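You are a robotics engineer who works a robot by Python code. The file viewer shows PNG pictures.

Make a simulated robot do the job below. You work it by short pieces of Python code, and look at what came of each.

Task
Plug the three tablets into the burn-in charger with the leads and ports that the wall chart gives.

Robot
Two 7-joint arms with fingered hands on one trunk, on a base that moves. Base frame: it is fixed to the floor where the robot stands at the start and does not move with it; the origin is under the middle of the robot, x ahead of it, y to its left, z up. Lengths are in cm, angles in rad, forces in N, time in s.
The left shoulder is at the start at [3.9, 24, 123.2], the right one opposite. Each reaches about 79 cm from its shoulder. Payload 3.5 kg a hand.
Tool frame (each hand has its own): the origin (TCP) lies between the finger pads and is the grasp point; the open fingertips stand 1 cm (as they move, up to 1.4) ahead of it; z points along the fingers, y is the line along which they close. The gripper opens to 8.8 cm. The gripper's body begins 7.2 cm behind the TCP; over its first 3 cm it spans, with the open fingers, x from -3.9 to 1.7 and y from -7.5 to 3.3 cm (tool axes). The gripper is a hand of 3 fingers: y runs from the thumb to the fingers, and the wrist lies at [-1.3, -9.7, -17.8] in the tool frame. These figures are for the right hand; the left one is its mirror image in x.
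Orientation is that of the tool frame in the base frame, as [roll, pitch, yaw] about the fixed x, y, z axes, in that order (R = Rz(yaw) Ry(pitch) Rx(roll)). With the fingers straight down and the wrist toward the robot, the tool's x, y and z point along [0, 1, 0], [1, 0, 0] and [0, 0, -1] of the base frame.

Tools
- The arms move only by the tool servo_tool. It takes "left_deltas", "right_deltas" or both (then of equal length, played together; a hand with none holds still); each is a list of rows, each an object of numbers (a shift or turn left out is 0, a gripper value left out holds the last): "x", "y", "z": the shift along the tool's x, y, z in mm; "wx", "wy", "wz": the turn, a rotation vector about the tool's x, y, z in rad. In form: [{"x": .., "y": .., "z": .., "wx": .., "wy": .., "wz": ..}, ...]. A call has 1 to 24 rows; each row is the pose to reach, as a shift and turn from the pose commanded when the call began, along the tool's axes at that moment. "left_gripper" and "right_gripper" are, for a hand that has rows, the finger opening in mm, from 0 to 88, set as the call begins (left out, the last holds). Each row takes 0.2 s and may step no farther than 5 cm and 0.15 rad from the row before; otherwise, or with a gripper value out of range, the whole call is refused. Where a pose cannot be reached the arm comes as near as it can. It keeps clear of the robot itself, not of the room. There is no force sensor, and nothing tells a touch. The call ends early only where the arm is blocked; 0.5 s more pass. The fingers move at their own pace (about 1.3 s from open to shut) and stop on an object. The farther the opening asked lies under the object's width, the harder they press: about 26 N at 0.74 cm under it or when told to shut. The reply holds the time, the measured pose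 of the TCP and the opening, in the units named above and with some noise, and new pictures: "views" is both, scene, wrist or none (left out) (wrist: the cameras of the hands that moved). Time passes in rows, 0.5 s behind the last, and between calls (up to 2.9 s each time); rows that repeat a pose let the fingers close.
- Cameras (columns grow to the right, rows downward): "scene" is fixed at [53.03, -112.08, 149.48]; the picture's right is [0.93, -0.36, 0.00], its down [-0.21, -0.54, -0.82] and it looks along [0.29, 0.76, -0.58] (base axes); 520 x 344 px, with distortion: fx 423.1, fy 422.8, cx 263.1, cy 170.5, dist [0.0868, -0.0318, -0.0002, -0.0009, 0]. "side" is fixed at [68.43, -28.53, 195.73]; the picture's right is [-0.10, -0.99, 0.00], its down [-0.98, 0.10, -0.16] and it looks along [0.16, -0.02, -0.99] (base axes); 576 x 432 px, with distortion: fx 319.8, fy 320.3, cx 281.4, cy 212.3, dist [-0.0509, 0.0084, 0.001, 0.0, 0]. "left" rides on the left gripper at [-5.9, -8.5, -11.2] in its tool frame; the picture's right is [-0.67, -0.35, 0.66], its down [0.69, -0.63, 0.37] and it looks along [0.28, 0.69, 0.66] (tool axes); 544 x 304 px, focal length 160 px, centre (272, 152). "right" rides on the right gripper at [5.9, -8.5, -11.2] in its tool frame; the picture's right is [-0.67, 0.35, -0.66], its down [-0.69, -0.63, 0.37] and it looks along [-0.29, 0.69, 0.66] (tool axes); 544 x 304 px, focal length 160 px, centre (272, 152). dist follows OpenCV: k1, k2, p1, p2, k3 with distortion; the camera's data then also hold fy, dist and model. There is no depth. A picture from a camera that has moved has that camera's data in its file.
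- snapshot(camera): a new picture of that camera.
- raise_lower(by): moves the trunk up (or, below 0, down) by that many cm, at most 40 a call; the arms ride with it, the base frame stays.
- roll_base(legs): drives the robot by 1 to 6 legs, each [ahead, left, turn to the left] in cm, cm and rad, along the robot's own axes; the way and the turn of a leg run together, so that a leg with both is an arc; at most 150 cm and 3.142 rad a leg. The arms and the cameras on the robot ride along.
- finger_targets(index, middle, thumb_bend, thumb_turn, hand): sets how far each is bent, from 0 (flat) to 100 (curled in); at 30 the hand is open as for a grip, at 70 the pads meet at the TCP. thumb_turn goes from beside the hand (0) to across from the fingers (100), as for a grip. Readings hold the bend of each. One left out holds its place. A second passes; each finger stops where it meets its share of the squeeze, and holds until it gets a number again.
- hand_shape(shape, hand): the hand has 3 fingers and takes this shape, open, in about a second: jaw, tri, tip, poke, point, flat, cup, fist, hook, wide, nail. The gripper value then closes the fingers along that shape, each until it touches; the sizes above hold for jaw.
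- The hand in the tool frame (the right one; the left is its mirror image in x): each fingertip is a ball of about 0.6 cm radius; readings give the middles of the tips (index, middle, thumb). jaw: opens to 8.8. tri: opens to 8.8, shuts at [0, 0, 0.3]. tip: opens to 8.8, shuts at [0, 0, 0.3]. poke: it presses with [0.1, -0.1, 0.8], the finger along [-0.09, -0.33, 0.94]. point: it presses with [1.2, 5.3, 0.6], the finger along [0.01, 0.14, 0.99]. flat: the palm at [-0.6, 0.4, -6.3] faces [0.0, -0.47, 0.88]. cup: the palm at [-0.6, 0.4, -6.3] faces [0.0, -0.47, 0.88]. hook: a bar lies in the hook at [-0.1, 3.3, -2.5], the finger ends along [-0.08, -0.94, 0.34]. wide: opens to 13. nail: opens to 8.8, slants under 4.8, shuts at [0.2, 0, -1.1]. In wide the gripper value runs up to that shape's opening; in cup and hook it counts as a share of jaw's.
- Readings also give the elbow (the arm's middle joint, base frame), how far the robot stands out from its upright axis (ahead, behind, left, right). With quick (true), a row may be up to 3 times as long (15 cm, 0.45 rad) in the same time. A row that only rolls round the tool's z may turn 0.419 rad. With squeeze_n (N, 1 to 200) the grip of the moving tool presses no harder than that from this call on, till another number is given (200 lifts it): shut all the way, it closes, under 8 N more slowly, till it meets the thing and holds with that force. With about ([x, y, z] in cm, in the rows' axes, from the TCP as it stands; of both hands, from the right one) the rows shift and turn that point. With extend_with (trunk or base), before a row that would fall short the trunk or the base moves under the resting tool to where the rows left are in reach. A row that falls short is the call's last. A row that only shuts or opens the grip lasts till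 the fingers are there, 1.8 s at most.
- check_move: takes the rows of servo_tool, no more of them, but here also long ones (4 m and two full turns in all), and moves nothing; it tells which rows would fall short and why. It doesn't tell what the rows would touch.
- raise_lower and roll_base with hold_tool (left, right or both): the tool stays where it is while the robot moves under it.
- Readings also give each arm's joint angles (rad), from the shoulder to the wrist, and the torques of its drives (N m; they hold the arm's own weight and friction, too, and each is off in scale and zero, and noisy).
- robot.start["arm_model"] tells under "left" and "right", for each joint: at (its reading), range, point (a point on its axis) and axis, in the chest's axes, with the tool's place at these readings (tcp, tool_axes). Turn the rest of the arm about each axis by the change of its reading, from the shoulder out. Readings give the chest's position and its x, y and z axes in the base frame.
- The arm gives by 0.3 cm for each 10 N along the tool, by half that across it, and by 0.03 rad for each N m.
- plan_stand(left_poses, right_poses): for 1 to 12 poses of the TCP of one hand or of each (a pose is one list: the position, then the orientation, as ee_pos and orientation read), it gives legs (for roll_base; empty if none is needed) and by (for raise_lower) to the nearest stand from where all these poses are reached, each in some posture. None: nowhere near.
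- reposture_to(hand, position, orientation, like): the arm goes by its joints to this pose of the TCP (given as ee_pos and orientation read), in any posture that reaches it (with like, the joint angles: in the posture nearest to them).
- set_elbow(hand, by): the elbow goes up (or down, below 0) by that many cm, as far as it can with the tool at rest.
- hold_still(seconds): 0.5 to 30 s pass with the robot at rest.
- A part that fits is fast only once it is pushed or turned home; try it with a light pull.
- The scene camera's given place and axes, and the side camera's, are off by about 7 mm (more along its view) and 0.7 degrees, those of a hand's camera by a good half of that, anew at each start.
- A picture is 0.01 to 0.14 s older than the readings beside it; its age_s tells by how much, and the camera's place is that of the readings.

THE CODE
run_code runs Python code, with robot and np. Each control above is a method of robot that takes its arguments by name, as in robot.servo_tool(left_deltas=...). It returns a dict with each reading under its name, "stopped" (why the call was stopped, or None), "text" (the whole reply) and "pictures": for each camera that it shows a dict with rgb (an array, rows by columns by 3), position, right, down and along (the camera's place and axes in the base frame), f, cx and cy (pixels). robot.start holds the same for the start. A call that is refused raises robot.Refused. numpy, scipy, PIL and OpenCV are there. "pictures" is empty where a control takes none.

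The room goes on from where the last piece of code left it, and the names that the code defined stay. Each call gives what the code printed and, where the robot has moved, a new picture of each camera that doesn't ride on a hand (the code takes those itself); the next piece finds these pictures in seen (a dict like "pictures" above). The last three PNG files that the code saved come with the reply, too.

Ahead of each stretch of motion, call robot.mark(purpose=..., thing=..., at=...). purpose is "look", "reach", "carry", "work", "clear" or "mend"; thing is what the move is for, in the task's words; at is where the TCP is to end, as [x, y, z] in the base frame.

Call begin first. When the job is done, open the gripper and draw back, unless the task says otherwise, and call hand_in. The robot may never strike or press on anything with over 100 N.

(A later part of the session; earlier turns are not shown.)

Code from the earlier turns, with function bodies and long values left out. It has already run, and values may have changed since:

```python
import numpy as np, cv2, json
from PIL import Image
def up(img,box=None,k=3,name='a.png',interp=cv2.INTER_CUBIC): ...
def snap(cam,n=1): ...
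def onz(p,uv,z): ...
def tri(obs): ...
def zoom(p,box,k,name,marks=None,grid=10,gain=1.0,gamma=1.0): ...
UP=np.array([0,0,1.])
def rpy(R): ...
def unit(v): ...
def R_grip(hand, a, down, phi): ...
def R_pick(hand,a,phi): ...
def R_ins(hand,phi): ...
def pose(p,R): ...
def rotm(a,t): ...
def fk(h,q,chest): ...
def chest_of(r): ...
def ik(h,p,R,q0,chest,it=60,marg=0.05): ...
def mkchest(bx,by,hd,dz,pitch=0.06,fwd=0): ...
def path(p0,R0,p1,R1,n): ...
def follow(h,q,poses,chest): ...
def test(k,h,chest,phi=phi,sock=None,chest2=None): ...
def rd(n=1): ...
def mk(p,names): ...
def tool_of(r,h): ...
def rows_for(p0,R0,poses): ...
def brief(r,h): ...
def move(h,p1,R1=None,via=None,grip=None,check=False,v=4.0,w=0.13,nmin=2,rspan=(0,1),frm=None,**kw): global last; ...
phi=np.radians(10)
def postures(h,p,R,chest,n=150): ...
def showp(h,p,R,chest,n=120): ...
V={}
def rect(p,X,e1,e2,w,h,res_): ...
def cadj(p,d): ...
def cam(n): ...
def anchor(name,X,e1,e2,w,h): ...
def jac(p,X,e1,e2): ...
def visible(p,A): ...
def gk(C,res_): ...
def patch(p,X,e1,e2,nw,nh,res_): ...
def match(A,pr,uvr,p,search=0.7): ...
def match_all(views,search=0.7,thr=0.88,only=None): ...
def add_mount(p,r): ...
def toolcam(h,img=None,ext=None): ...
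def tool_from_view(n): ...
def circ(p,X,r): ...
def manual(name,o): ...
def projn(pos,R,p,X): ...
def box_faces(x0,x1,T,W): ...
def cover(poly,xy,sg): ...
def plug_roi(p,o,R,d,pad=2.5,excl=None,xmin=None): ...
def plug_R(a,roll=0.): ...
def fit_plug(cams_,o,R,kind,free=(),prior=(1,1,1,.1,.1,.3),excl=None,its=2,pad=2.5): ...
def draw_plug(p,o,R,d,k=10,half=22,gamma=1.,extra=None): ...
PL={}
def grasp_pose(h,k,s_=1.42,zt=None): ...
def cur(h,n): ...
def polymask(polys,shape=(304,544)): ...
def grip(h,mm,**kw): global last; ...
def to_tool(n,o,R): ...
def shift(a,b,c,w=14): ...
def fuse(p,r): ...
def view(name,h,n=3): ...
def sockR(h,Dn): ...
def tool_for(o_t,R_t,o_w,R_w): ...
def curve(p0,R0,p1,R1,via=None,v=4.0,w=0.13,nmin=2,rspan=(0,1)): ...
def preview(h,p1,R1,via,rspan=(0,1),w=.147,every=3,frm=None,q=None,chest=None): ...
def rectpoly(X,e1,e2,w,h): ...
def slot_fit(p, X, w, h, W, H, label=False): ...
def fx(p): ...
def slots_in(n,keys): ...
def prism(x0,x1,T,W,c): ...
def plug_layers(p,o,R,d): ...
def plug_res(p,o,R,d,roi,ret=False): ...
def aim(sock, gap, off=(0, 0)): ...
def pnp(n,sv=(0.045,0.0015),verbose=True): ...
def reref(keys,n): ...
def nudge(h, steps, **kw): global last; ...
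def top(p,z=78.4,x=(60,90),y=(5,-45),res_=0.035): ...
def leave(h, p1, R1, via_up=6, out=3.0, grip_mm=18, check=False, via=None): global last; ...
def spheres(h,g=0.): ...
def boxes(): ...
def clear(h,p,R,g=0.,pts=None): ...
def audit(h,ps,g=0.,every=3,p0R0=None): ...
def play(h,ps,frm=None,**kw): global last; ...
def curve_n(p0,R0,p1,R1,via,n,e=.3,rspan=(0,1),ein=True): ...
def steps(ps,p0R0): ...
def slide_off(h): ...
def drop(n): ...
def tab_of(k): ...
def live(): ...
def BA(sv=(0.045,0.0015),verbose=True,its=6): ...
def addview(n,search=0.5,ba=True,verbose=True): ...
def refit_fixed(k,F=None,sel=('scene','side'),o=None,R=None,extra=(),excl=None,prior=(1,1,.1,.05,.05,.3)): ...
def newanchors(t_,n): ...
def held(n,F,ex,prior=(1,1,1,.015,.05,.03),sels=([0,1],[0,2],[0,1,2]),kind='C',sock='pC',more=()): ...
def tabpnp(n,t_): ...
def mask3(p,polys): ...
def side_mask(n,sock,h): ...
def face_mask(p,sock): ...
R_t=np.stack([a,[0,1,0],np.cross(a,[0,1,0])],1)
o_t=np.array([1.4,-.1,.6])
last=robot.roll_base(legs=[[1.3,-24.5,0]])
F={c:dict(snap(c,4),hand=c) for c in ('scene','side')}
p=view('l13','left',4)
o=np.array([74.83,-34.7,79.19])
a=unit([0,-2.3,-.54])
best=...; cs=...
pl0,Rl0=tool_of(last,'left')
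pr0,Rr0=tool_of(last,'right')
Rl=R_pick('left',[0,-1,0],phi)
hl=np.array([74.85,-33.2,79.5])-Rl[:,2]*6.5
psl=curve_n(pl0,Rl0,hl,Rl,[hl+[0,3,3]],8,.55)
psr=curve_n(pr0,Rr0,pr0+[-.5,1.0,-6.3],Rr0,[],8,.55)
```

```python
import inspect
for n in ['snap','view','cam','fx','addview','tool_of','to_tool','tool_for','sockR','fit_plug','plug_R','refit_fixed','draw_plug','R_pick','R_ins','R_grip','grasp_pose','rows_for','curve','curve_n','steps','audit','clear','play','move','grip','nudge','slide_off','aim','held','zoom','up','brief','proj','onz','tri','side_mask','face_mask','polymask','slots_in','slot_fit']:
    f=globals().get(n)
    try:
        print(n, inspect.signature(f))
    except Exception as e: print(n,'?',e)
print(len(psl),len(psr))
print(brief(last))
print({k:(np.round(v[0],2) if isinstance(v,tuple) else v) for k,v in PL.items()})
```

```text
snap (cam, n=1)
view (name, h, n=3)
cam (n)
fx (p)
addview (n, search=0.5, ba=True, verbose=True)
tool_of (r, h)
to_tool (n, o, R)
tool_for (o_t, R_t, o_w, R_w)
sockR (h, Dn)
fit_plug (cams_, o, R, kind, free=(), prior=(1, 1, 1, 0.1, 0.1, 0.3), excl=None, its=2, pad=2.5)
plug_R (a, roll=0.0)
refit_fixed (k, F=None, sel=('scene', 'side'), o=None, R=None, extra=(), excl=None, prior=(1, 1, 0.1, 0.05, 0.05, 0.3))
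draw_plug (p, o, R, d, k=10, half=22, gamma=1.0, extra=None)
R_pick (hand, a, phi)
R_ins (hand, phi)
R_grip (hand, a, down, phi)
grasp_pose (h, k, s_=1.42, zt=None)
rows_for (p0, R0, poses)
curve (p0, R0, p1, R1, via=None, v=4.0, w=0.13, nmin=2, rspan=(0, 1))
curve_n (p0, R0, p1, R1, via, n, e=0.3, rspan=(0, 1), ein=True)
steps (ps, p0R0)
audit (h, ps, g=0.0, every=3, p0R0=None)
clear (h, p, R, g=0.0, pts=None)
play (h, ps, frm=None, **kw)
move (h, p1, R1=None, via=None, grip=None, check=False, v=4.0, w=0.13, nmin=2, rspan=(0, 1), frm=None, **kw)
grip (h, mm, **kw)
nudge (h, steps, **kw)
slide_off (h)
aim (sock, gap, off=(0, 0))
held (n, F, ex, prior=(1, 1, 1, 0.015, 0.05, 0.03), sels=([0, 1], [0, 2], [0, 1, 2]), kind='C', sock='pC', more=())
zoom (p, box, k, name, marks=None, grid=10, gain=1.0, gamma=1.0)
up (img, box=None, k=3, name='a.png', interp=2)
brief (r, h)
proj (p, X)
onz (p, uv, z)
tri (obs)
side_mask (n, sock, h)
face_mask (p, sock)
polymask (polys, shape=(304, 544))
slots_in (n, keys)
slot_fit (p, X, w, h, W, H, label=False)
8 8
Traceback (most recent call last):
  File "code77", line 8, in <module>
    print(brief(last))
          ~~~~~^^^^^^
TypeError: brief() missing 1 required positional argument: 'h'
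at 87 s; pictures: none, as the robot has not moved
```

```python
F={c:dict(snap(c,6),hand=c) for c in ('scene','side')}
up(F['side']['rgb'],(170,40,470,260),4,'a.png')
up(F['scene']['rgb'],(100,60,440,290),4,'b.png')
for k,v in PL.items(): print(k,v)
print(np.round(pl0,2),np.round(pr0,2))
for p,R in psl: print(np.round(p,2))
for p,R in psr: print(np.round(p,2))
print(last['text'])
```

```text
wC (array([ 63.07439216, -18.60032549,  78.63162631]), array([[-0.907794  ,  0.41913688, -0.01530785],
       [-0.41826348, -0.90739984, -0.04100234],
       [-0.03107593, -0.03081897,  0.99904178]]), {'L': np.float64(2.5314561668733653), 'W': np.float64(1.0502394543392222), 'T': np.float64(0.7082496034646665), 'l': np.float64(0.6586988107617061), 'w': np.float64(0.6669478556448786), 't': np.float64(0.30635641330129415), 'r': 0.27, 'c': np.float64(0.07533984626122346), 'cm': 0.06})
wA (array([ 74.95176594, -34.81902135,  79.05153323]), array([[ 0.04702927,  0.80091982,  0.59692184],
       [-0.9850105 ,  0.13646877, -0.10550162],
       [-0.16595953, -0.58301261,  0.79533246]]), {'L': 2.53, 'W': 1.48, 'T': 0.81, 'l': 0.92, 'w': 1.15, 't': 0.48, 'r': 0.27, 'c': 0.08, 'cm': 0.04})
yA (array([ 62.89744652, -11.08557091,  78.78293103]), array([[-0.68520885, -0.72644619, -0.05258094],
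       [ 0.72831507, -0.68406349, -0.04017843],
       [-0.00678123, -0.06582611,  0.99780807]]), {'L': 2.53, 'W': 1.48, 'T': 0.81, 'l': 0.92, 'w': 1.15, 't': 0.48, 'r': 0.27, 'c': 0.08, 'cm': 0.04})
yC (array([65.99826073, -8.73586446, 78.62345882]), array([[-0.6385419 , -0.76871419,  0.03664322],
       [ 0.76947202, -0.63854557,  0.01312881],
       [ 0.01330606,  0.03657923,  0.99924217]]), {'L': 2.53, 'W': 1.08, 'T': 0.7, 'l': 0.66, 'w': 0.78, 't': 0.27, 'r': 0.27, 'c': 0.09, 'cm': 0.06})
rC (array([80.63541523, -0.18494085, 78.59899978]), array([[-0.20088693, -0.97796119,  0.05688901],
       [ 0.97960408, -0.20081283,  0.0070752 ],
       [ 0.00450478,  0.05715002,  0.99835544]]), {'L': 2.53, 'W': 1.08, 'T': 0.7, 'l': 0.66, 'w': 0.78, 't': 0.27, 'r': 0.27, 'c': 0.09, 'cm': 0.06})
[ 74.58 -15.96  91.06] [ 66.3  -62.18  90.04]
[ 74.62 -17.92  90.72]
[ 74.67 -20.65  90.2 ]
[ 74.73 -23.68  89.5 ]
[ 74.78 -26.54  88.69]
[ 74.82 -28.88  87.84]
[ 74.84 -30.54  87.03]
[ 74.85 -31.55  86.36]
[ 74.85 -32.07  85.9 ]
[ 66.26 -62.1   89.55]
[ 66.2  -61.99  88.82]
[ 66.13 -61.84  87.91]
[ 66.05 -61.68  86.89]
[ 65.97 -61.52  85.87]
[ 65.9  -61.37  84.96]
[ 65.84 -61.26  84.23]
[ 65.8  -61.18  83.74]
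t: 86.7
left_ee_pos: [74.58, -15.96, 91.06]
left_orientation: [-3.14, 0.001, 1.4]
left_finger_gap: 2.12
left_shape: jaw
left_bend: [62.0, 61.0, 61.0, 100.0]
left_fingertips: [[-0.52, 1.49, 0.41], [0.99, 1.63, 0.3], [-0.01, -1.74, 0.35]]
left_joint angles: [0.471, 1.365, -0.229, 2.368, 1.44, -1.527, 1.279]
left_joint torques: [5.35, 9.57, 4.7, 0.78, -0.25, 0.17, 0.1]
left_elbow: [46.58, 8.8, 104.87]
right_ee_pos: [66.3, -62.18, 90.04]
right_orientation: [-1.572, 0.001, -0.135]
right_finger_gap: 0.18
right_shape: jaw
right_bend: [69.0, 68.0, 69.0, 100.0]
right_fingertips: [[0.26, 0.75, 0.28], [-0.9, 0.75, 0.36], [-0.12, -0.73, 0.17]]
right_joint angles: [0.035, 1.25, -0.087, 2.292, 2.173, -1.115, 2.499]
right_joint torques: [4.84, 9.14, 6.42, 2.58, 0.3, 0.44, 0.02]
right_elbow: [39.32, -96.03, 100.5]
trunk travel left (down, up): [-18.8, 26.6]
robot x, y, heading: [30.72, -43.82, -0.001]
stands out: [48.8, 25.9, 59.5, 60.2]
chest position: [33.68, -43.91, 110.93]
chest axes: [[0.982, 0.0023, -0.1888], [-0.0021, 1.0, 0.001], [0.1888, -0.0006, 0.982]]
at 87 s; pictures: a.png, b.png
```

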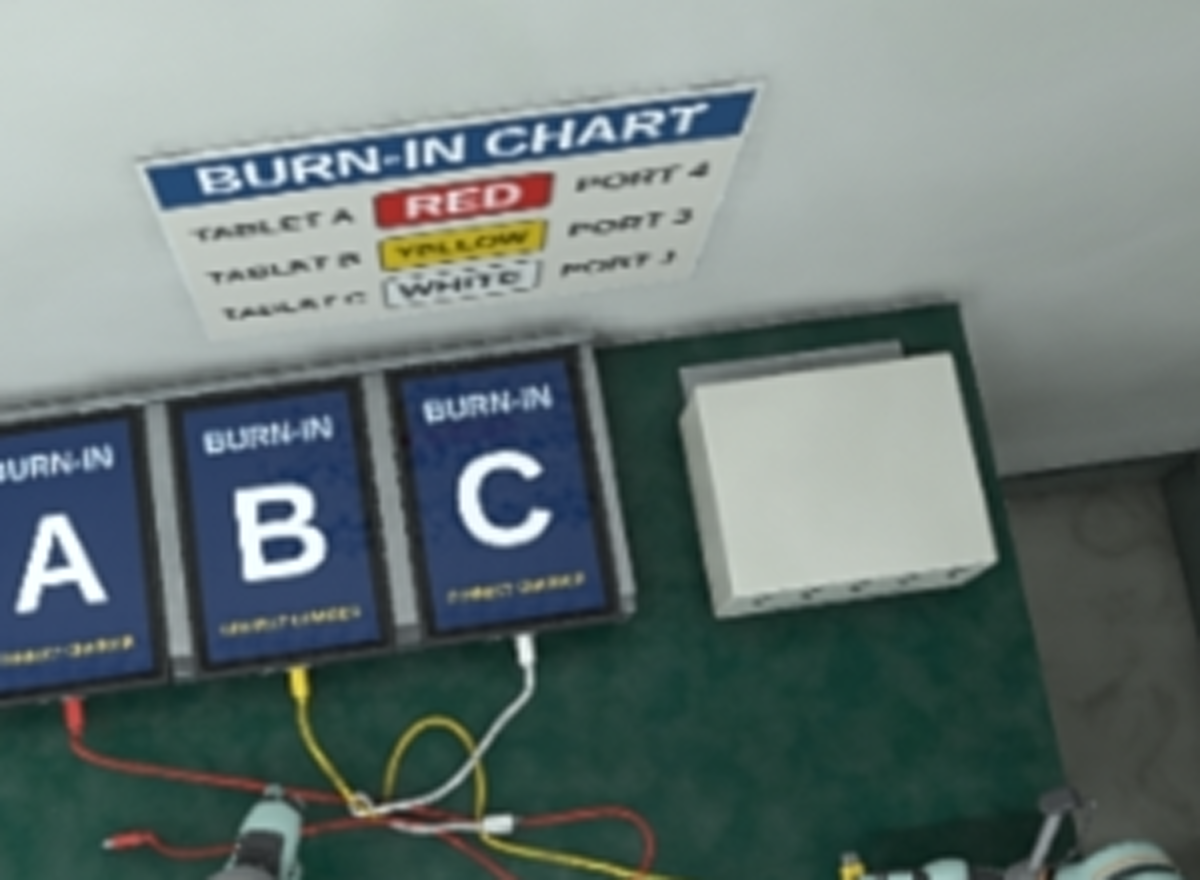

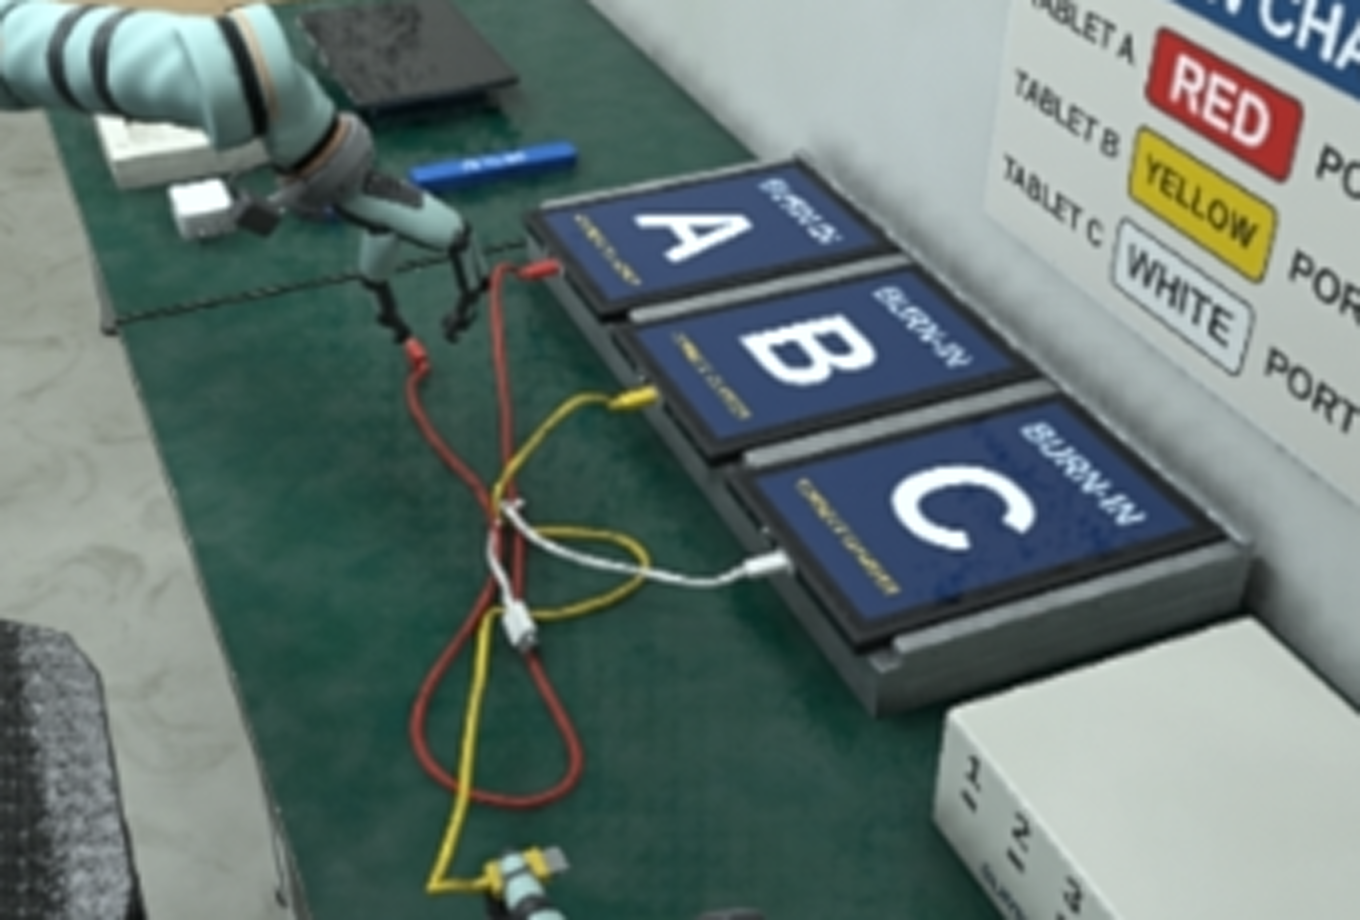

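```python
OT={'right':(o_t.copy(),R_t.copy())}
robot.mark(purpose='reach',thing='white lead, charger end',at=[74.9,-33.4,79.5])
last=robot.servo_tool(left_deltas=rows_for(pl0,Rl0,psl),right_deltas=rows_for(pr0,Rr0,psr),left_gripper=28)
brief(last,'left'); brief(last,'right')
view('l14','left',4)
F={c:dict(snap(c,6),hand=c) for c in ('scene','side')}
o,R,d=PL['wA']
up(V['l14']['rgb'],None,2,'c.png')
up(F['scene']['rgb'],(170,150,330,300),6,'b.png')
Image.fromarray(np.hstack([draw_plug(p,o,R,d,10,24) for p in [cam('l14'),fx(F['scene']),fx(F['side'])]])).save('a.png')
```

```text
t 89.2 stopped None left [74.75, -31.97, 85.95] [-3.141, 0.172, 1.569] gap 2.78 tips [[-0.55, 1.93, 0.25], [0.93, 1.94, 0.32], [0.05, -2.2, 0.34]] 
  q [0.806, 0.852, -0.735, 2.351, 1.176, -1.951, 1.951] tau [8.42, 4.74, 4.19, 2.32, -0.3, 0.07, 0.07] elbow [57.03, -1.11, 95.09] chest [33.75, -43.83, 110.77]
t 89.2 stopped None right [65.89, -61.11, 83.59] [-1.572, 0.0, -0.132] gap 0.11 tips [[0.26, 0.75, 0.28], [-1.02, 0.7, 0.27], [0.02, -0.75, 0.16]] 
  q [0.023, 1.11, -0.227, 2.211, 2.016, -1.1, 2.409] tau [5.14, 9.03, 5.93, 3.33, 0.39, 0.49, 0.0] elbow [37.99, -94.39, 96.18] chest [33.75, -43.83, 110.77]
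at 89 s; pictures: scene, side, c.png, b.png, a.png
```

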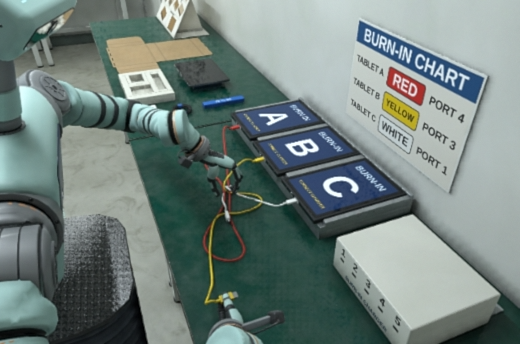

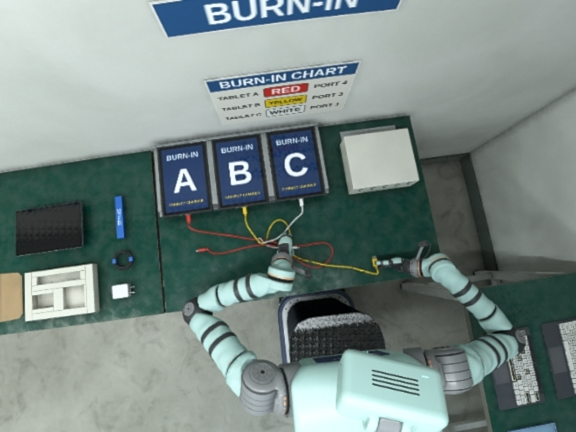

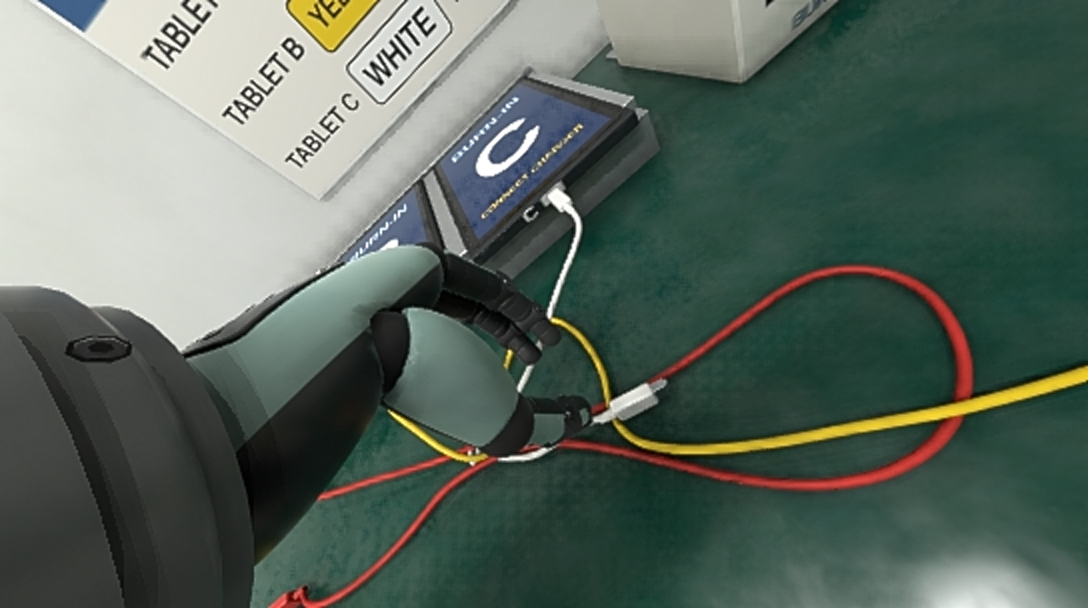

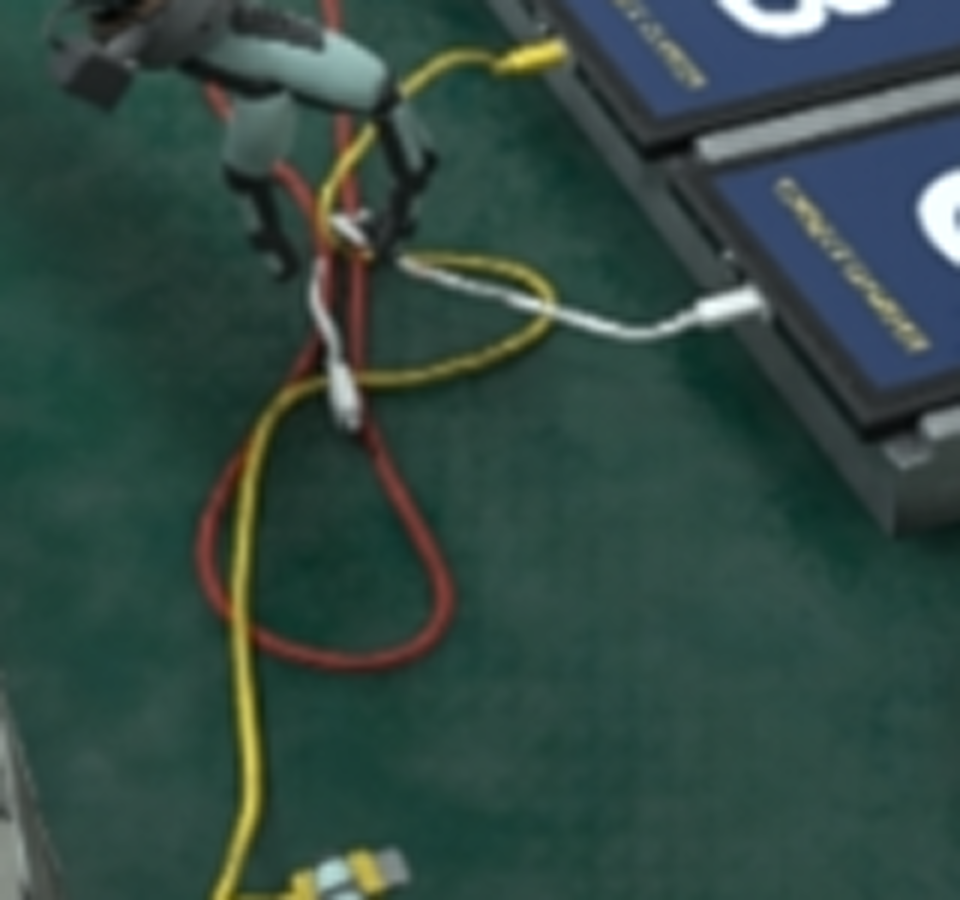

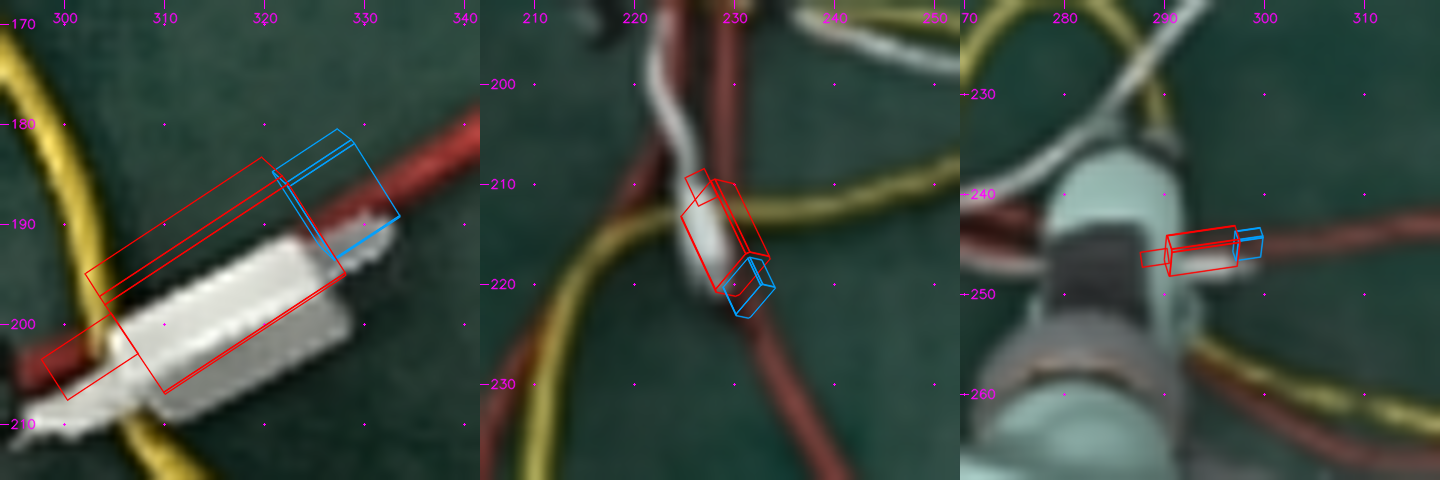

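```python
addview('l14',verbose=False)
cs=[cam('l14'),fx(F['scene']),fx(F['side'])]
X=tri([(cs[0],(316.5,200)),(cs[1],(226.7,215)),(cs[2],(293.5,247.2))]); print(X)
X=X[0] if isinstance(X,tuple) else X
for r0 in (0,.2,-.2):
    R0=plug_R([0,-1,-.1],r0); o0=X+R0[:,0]*1.26
    exs=[None,None,polymask([[(270,230),(291,230),(291.5,249),(293,256),(270,270)]],(432,576))]
    o,R,d,sd,c=fit_plug(cs,o0,R0,'A',prior=(1,1,.5,.4,.2,.3),excl=exs,its=3)
    print(o.round(2),np.degrees(rpy(R)).round(1),sd.round(2),c)
Image.fromarray(np.hstack([draw_plug(p,o,R,d,10,24) for p in cs])).save('a.png')
```

```text
l14 ['w02', 'w03', 'w13'] [ 0.004  0.001  0.004  0.    -0.    -0.   ]
(array([ 74.27, -33.42,  79.34]), array([-0.1, -0.1, -0.2,  0.2, -0. ,  0.1]))
[ 74.24 -34.58  78.84] [ -4.4   5.2 -95.3] [0.01 0.03 0.06 0.01 0.02 0.01] 630.8084128243182
[ 74.24 -34.58  78.84] [ -4.4   5.2 -95.3] [0.01 0.01 0.07 0.01 0.02 0.01] 631.405595716089
[ 74.24 -34.58  78.84] [ -4.4   5.2 -95.3] [0.01 0.04 0.06 0.01 0.02 0.01] 630.9458213592121
at 89 s; pictures: a.png
```

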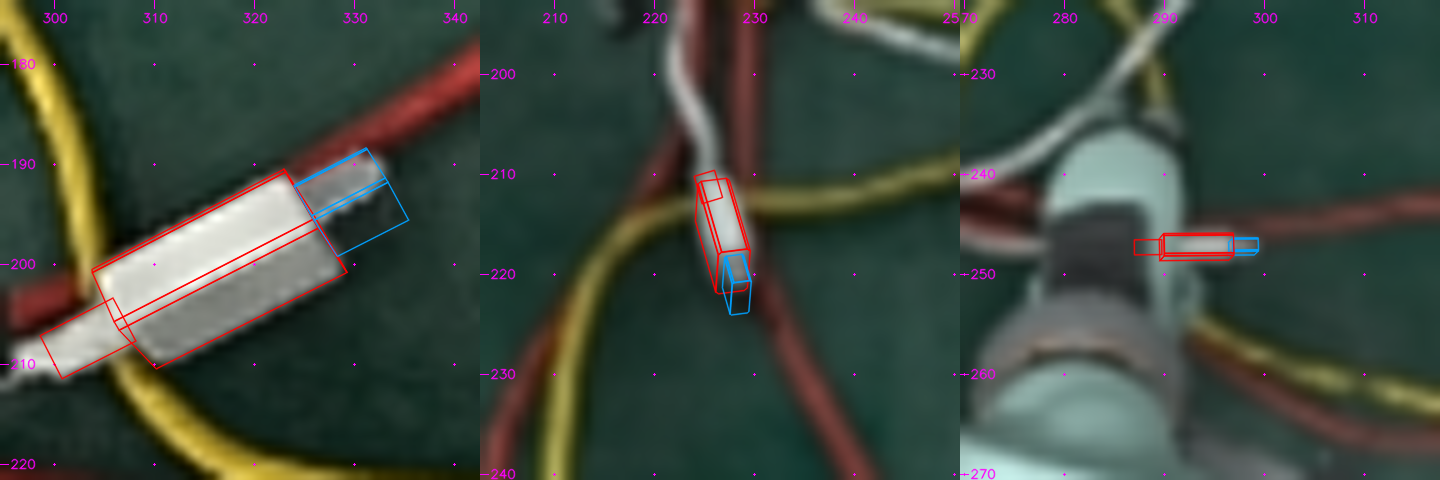

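```python
PL['wA']=(o,R,d)
p=cs[0]
zoom(p,(280,165,360,235),12,'a.png',gamma=.7)
for uv,z in [((296,204),78.25),((301,202),78.25),((330,187),78.25),((340,181),78.25),((303,195),78.6),((301,185),78.4),((304,202),78.7),((308,212),78.5),((313,218),78.4),((320,222),78.4),((330,224),78.5)]:
    print(uv,np.round(onz(p,uv,z),2))
zoom(cs[1],(205,195,250,235),20,'b.png',gamma=.7)
for s_,zt in ((1.45,79.45),(1.3,79.55)):
    g,Rp=grasp_pose('left','wA',s_,zt)
    for gp in (0,1.,2.):
        print(s_,zt,gp,[(g+Rp@np.array(t)).round(2) for t in ([-.5,1.+gp/2,.3],[.93,1.+gp/2,.3],[0,-1.-gp/2,.3])])
```

```text
(296, 204) [ 75.79 -30.74  78.25]
(301, 202) [ 75.62 -31.45  78.25]
(330, 187) [ 75.07 -35.52  78.25]
(340, 181) [ 74.98 -36.9   78.25]
(303, 195) [ 76.07 -32.21  78.6 ]
(301, 185) [ 77.5  -32.63  78.4 ]
(304, 202) [ 75.19 -31.89  78.7 ]
(308, 212) [ 73.99 -31.66  78.5 ]
(313, 218) [ 73.14 -31.8   78.4 ]
(320, 222) [ 72.37 -32.27  78.4 ]
(330, 224) [ 71.62 -33.12  78.5 ]
1.45 79.45 0 [array([ 75.32, -33.77,  79.24]), array([ 75.45, -32.36,  78.99]), array([ 73.38, -33.09,  79.15])]
1.45 79.45 1.0 [array([ 75.82, -33.81,  79.24]), array([ 75.95, -32.41,  78.99]), array([ 72.88, -33.04,  79.15])]
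1.45 79.45 2.0 [array([ 76.32, -33.86,  79.24]), array([ 76.45, -32.46,  78.99]), array([ 72.38, -33.  ,  79.15])]
1.3 79.55 0 [array([ 75.31, -33.92,  79.34]), array([ 75.44, -32.51,  79.09]), array([ 73.36, -33.24,  79.25])]
1.3 79.55 1.0 [array([ 75.81, -33.96,  79.34]), array([ 75.94, -32.56,  79.09]), array([ 72.86, -33.19,  79.25])]
1.3 79.55 2.0 [array([ 76.3 , -34.01,  79.34]), array([ 76.43, -32.61,  79.09]), array([ 72.37, -33.15,  79.25])]
at 89 s; pictures: a.png, b.png
```

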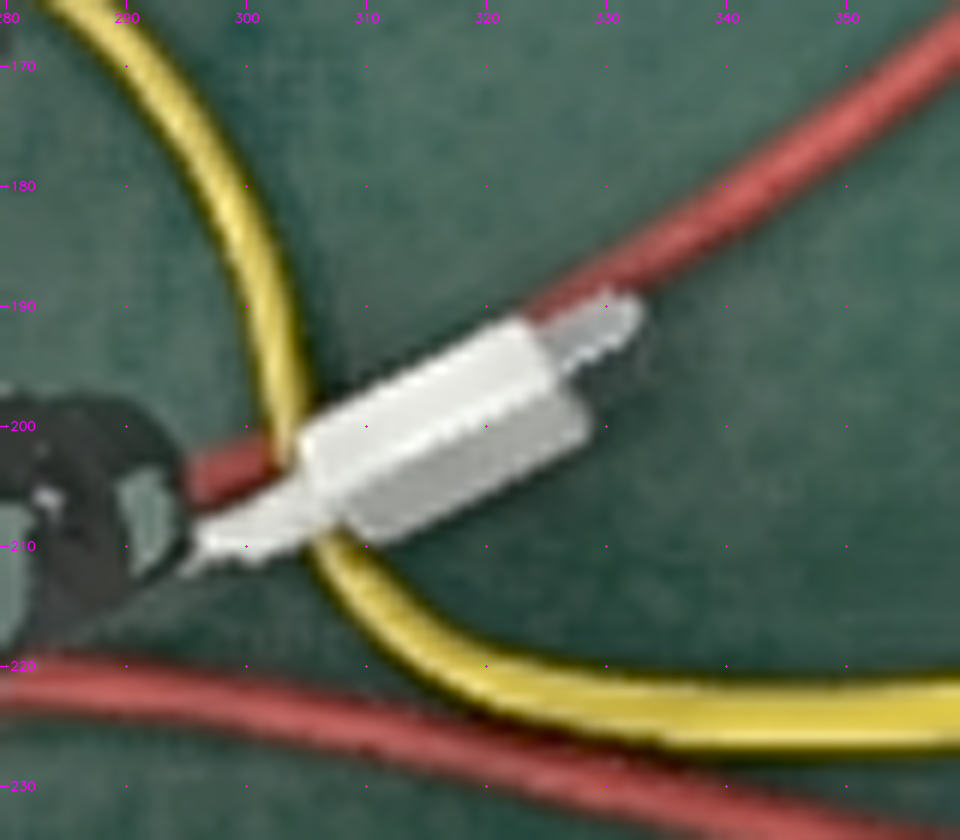

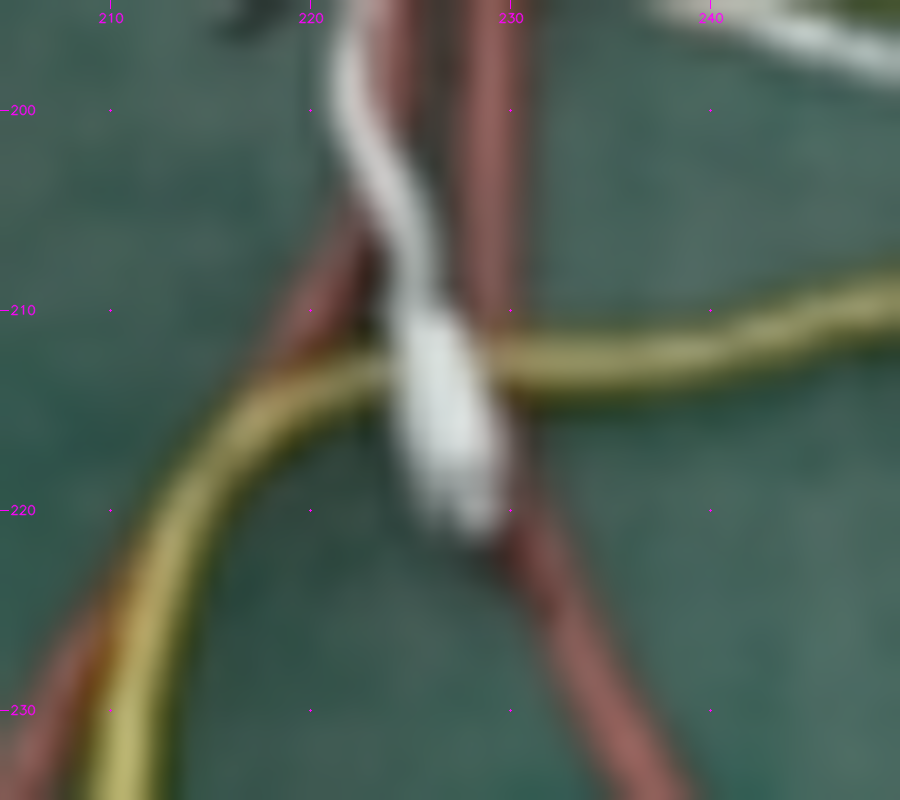

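```python
o,R,d=PL['wA']; a=unit(R[:,0]*[1,1,0]); Rp=R_pick('left',a,np.radians(7)); g=o-a*1.36; g[2]=79.52
print(g.round(2))
p0,R0=tool_from_view('l14'); print(p0.round(2),tool_of(last,'left')[0])
ps=curve_n(p0,R0,g,Rp,[g+UP*3.5-a*.3,g+UP*1.5],5,e=.8,rspan=(0,.7),ein=False)
print(steps(ps,(p0,R0)),[p.round(2) for p,_ in ps])
robot.mark(purpose='reach',thing='white lead, charger end',at=g.tolist())
play('left',ps,frm=(p0,R0),left_gripper=22)
view('l15','left',4)
F={c:dict(snap(c,5),hand=c) for c in ('scene','side')}
addview('l15',ba=False)
Image.fromarray(np.hstack([draw_plug(p,o,R,d,10,30) for p in [cam('l15'),fx(F['scene'])]])).save('a.png')
print(tool_from_view('l15')[0].round(2))
```

```text
[ 74.37 -33.22  79.52]
[ 74.72 -31.95  85.96] [ 74.75 -31.97  85.95]
(np.float64(2.42), 0.042) [array([ 74.51, -32.63,  83.65]), array([ 74.41, -33.01,  81.89]), array([ 74.38, -33.17,  80.65]), array([ 74.37, -33.22,  79.89]), array([ 74.37, -33.22,  79.52])]
t 90.5 stopped None left [74.37, -33.12, 79.5] [3.138, 0.121, 1.481] gap 2.13 tips [[-0.54, 1.69, 0.32], [0.9, 1.71, 0.27], [0.03, -1.75, 0.36]] 
  q [0.717, 0.791, -0.85, 2.248, 0.92, -1.766, 1.761] tau [7.57, 4.16, 3.81, 3.19, -0.21, -0.01, 0.11] elbow [54.81, -2.34, 92.33] chest [33.73, -43.83, 110.77]
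  err [ 0.    0.1  -0.02] [ 0.001 -0.004  0.004]
l15 ['w02', 'w03', 'w13'] [ 0.    -0.006 -0.002 -0.     0.    -0.   ]
[ 74.33 -33.1   79.53]
at 91 s; pictures: scene, side, a.png
```

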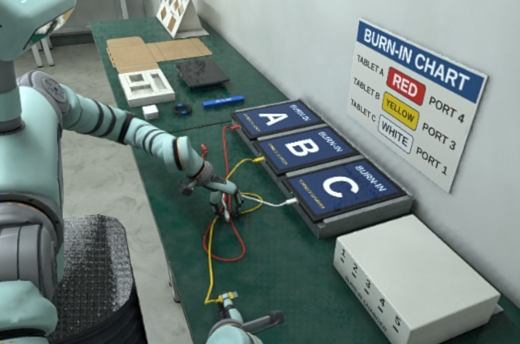

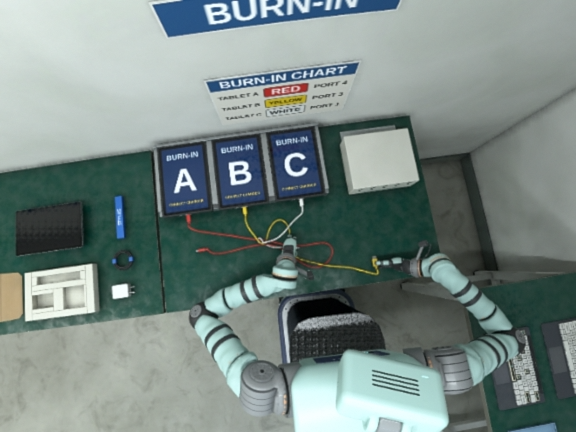

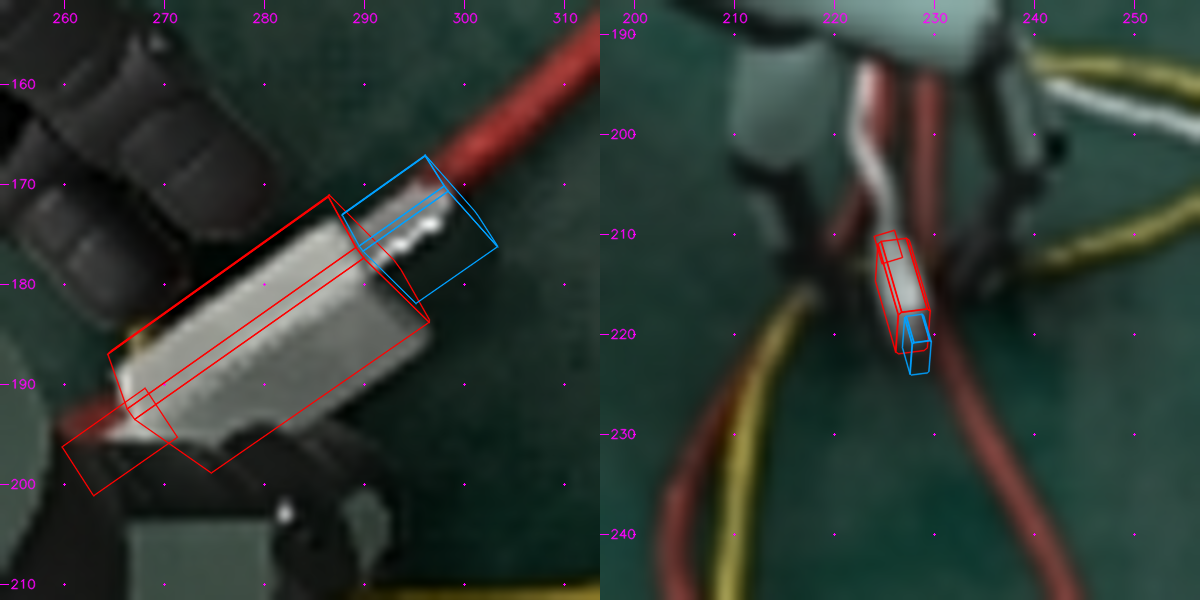

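```python
ex15=polymask([[(250,196),(276,195),(283,193.5),(290,197),(295,203),(295,220),(250,220)],[(245,150),(275,155),(282,168),(279,174),(273,178),(269,184),(258,186),(258,196),(245,196)]])
cs=[cam('l14'),cam('l15'),fx(F['scene'])]
for sel in ([0,1,2],[1,2],[0,1]):
    o2,R2,d,sd,c=fit_plug([cs[i] for i in sel],o,R,'A',prior=(1,1,.5,.4,.2,.3),excl=[[None,ex15,None][i] for i in sel],its=3)
    print(o2.round(2),np.degrees(rpy(R2)).round(1),sd.round(2),c,to_tool('l15',o2,R2)[0].round(2))
Image.fromarray(np.hstack([draw_plug(p,o2,R2,d,10,24) for p in cs])).save('a.png')
```

```text
[ 74.4  -34.42  78.38] [ -2.3   8.7 -93.9] [0.01 0.02 0.03 0.01 0.01 0.01] 1230.2444665819012 [-1.16  0.19  1.3 ]
[ 74.14 -34.49  78.72] [ -3.3   6.2 -95.5] [0.02 0.04 0.05 0.01 0.02 0.01] 501.3143006490957 [-1.29 -0.06  0.97]
[ 74.44 -34.41  78.32] [ -3.1   8.6 -94. ] [0.01 0.02 0.03 0.01 0.01 0.01] 1107.6189781229525 [-1.14  0.23  1.36]
at 91 s; pictures: a.png
```

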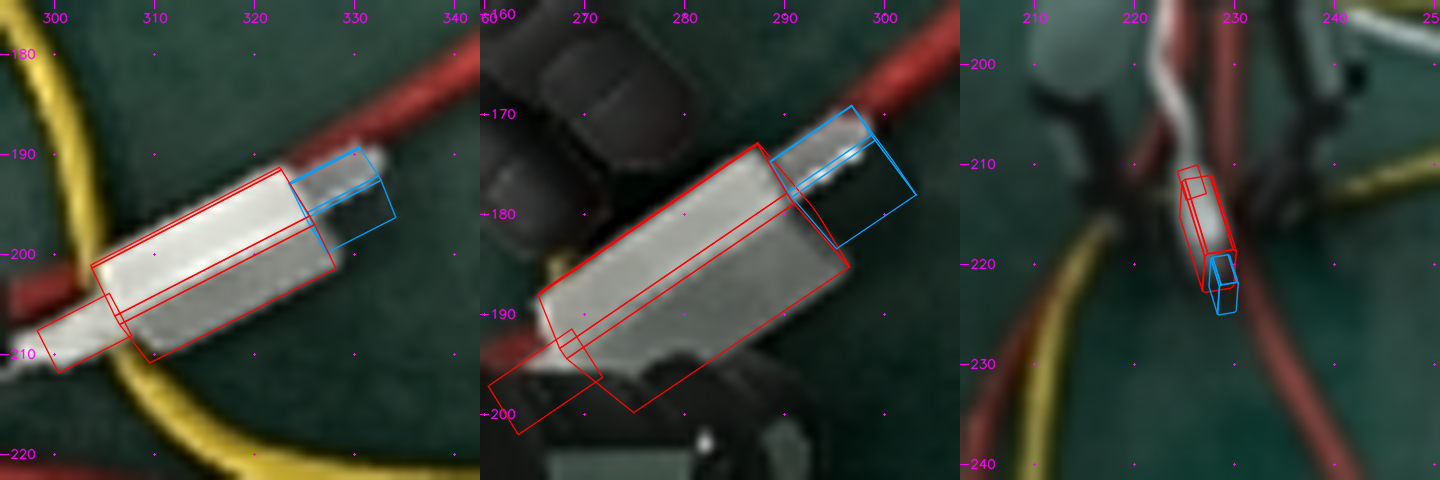

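```python
PL['wA']=(np.array([74.17,-34.5,78.77]),R,d)
grip('left',0)
view('l16','left',4)
F={c:dict(snap(c,5),hand=c) for c in ('scene','side')}
addview('l16',ba=False)
exL=polymask([[(250,160),(277,165),(286,174),(283,177),(285,185),(289,190),(289,215),(250,215)]])
cs=[cam('l16'),fx(F['scene'])]
o2,R2,d,sd,c=fit_plug(cs,PL['wA'][0],R,'A',prior=(1,1,.3,.1,.1,.1),excl=[exL,None],its=3)
print(o2.round(2),np.degrees(rpy(R2)).round(1),sd.round(2),c,[x.round(2) for x in to_tool('l16',o2,R2)])
Image.fromarray(np.hstack([draw_plug(p,o2,R2,d,12,24) for p in cs])).save('a.png')
up(V['l16']['rgb'],None,2,'b.png')
```

```text
t 91.3 stopped None left [74.37, -33.11, 79.52] [3.138, 0.121, 1.481] gap 0.79 tips [[-0.48, 1.01, 0.32], [0.85, 1.24, 0.38], [-0.03, -0.99, 0.29]] 
  q [0.717, 0.791, -0.85, 2.25, 0.92, -1.766, 1.761] tau [7.05, 4.17, 3.42, 3.37, -0.02, 0.12, 0.1] elbow [54.81, -2.34, 92.33] chest [33.77, -43.84, 110.77]
l16 ['w02', 'w03', 'w13'] [ 0.004 -0.001  0.006  0.    -0.    -0.   ]
[ 74.04 -34.54  78.88] [ -7.5   7.3 -99.5] [0.02 0.05 0.06 0.02 0.02 0.02] 240.85776884400556 [array([-1.34, -0.16,  0.81]), array([[-0.97, -0.04, -0.25],
       [-0.08,  0.99,  0.12],
       [ 0.25,  0.14, -0.96]])]
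at 93 s; pictures: scene, side, a.png, b.png
```

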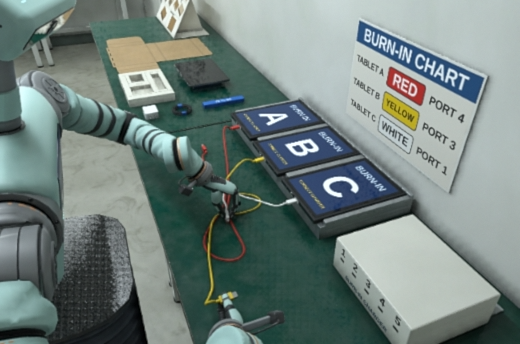

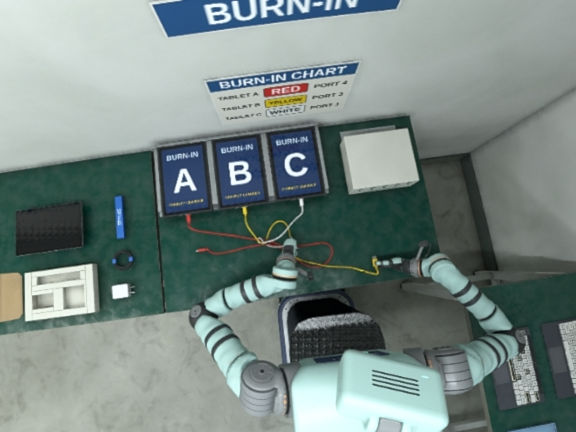

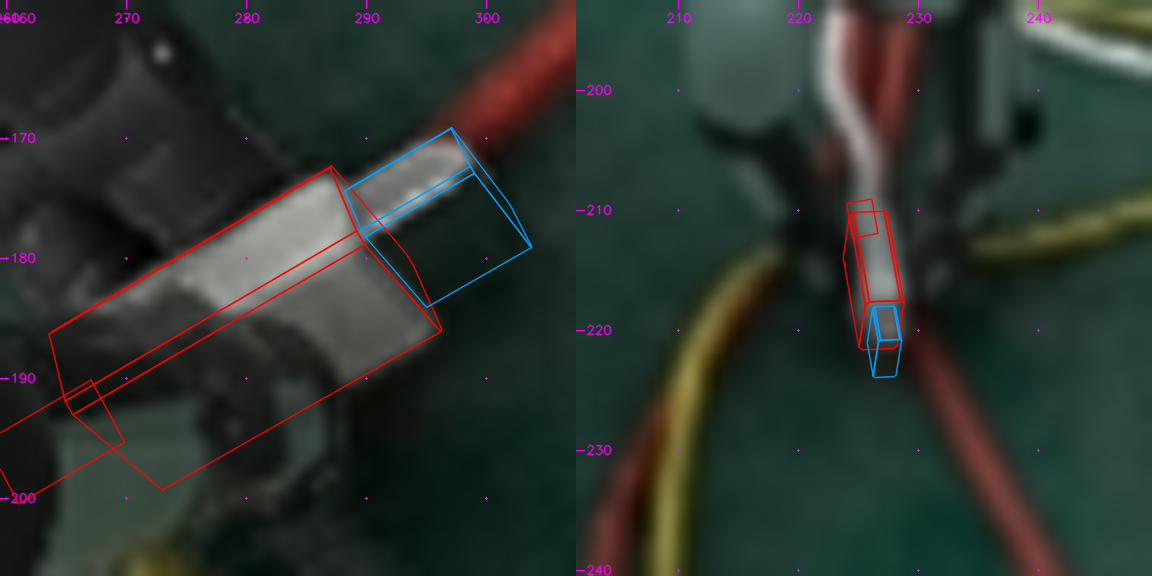

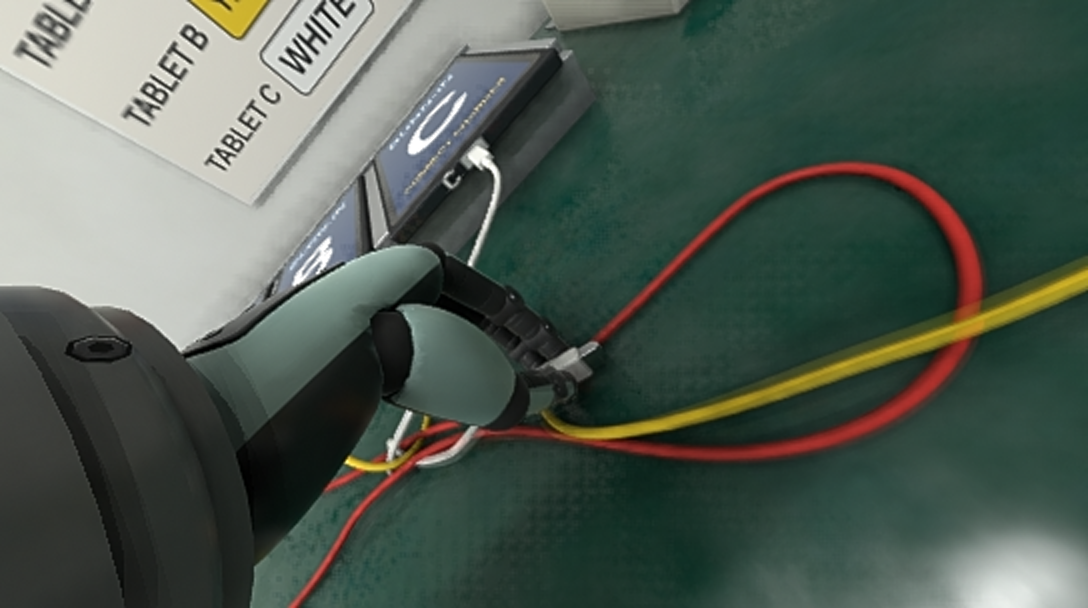

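```python
r=robot.snapshot(camera='left'); print([k for k in r if 'left' in k], r.get('left_fingertips'), r.get('left_finger_gap'))
view('l16','left',5)
F={c:dict(snap(c,8),hand=c) for c in ('scene','side')}
zoom(V['l16'],(240,150,320,225),13,'a.png',gamma=.55)
zoom(F['scene'],(205,190,250,235),20,'b.png',gamma=.55)
zoom(F['side'],(270,225,320,265),20,'c.png',gamma=.6)
print(onz(fx(F['scene']),(231,221),78.25),onz(fx(F['scene']),(227.7,203),78.25), onz(cam('l16'),(300,168),78.25),onz(cam('l16'),(310,160),78.25))
```

```text
[] None None
[ 75.01449254 -34.71072478  78.25      ] [ 76.32129882 -27.64033414  78.25      ] [ 74.74807152 -35.717448    78.25      ] [ 74.64773805 -36.92310212  78.25      ]
at 93 s; pictures: a.png, b.png, c.png
```

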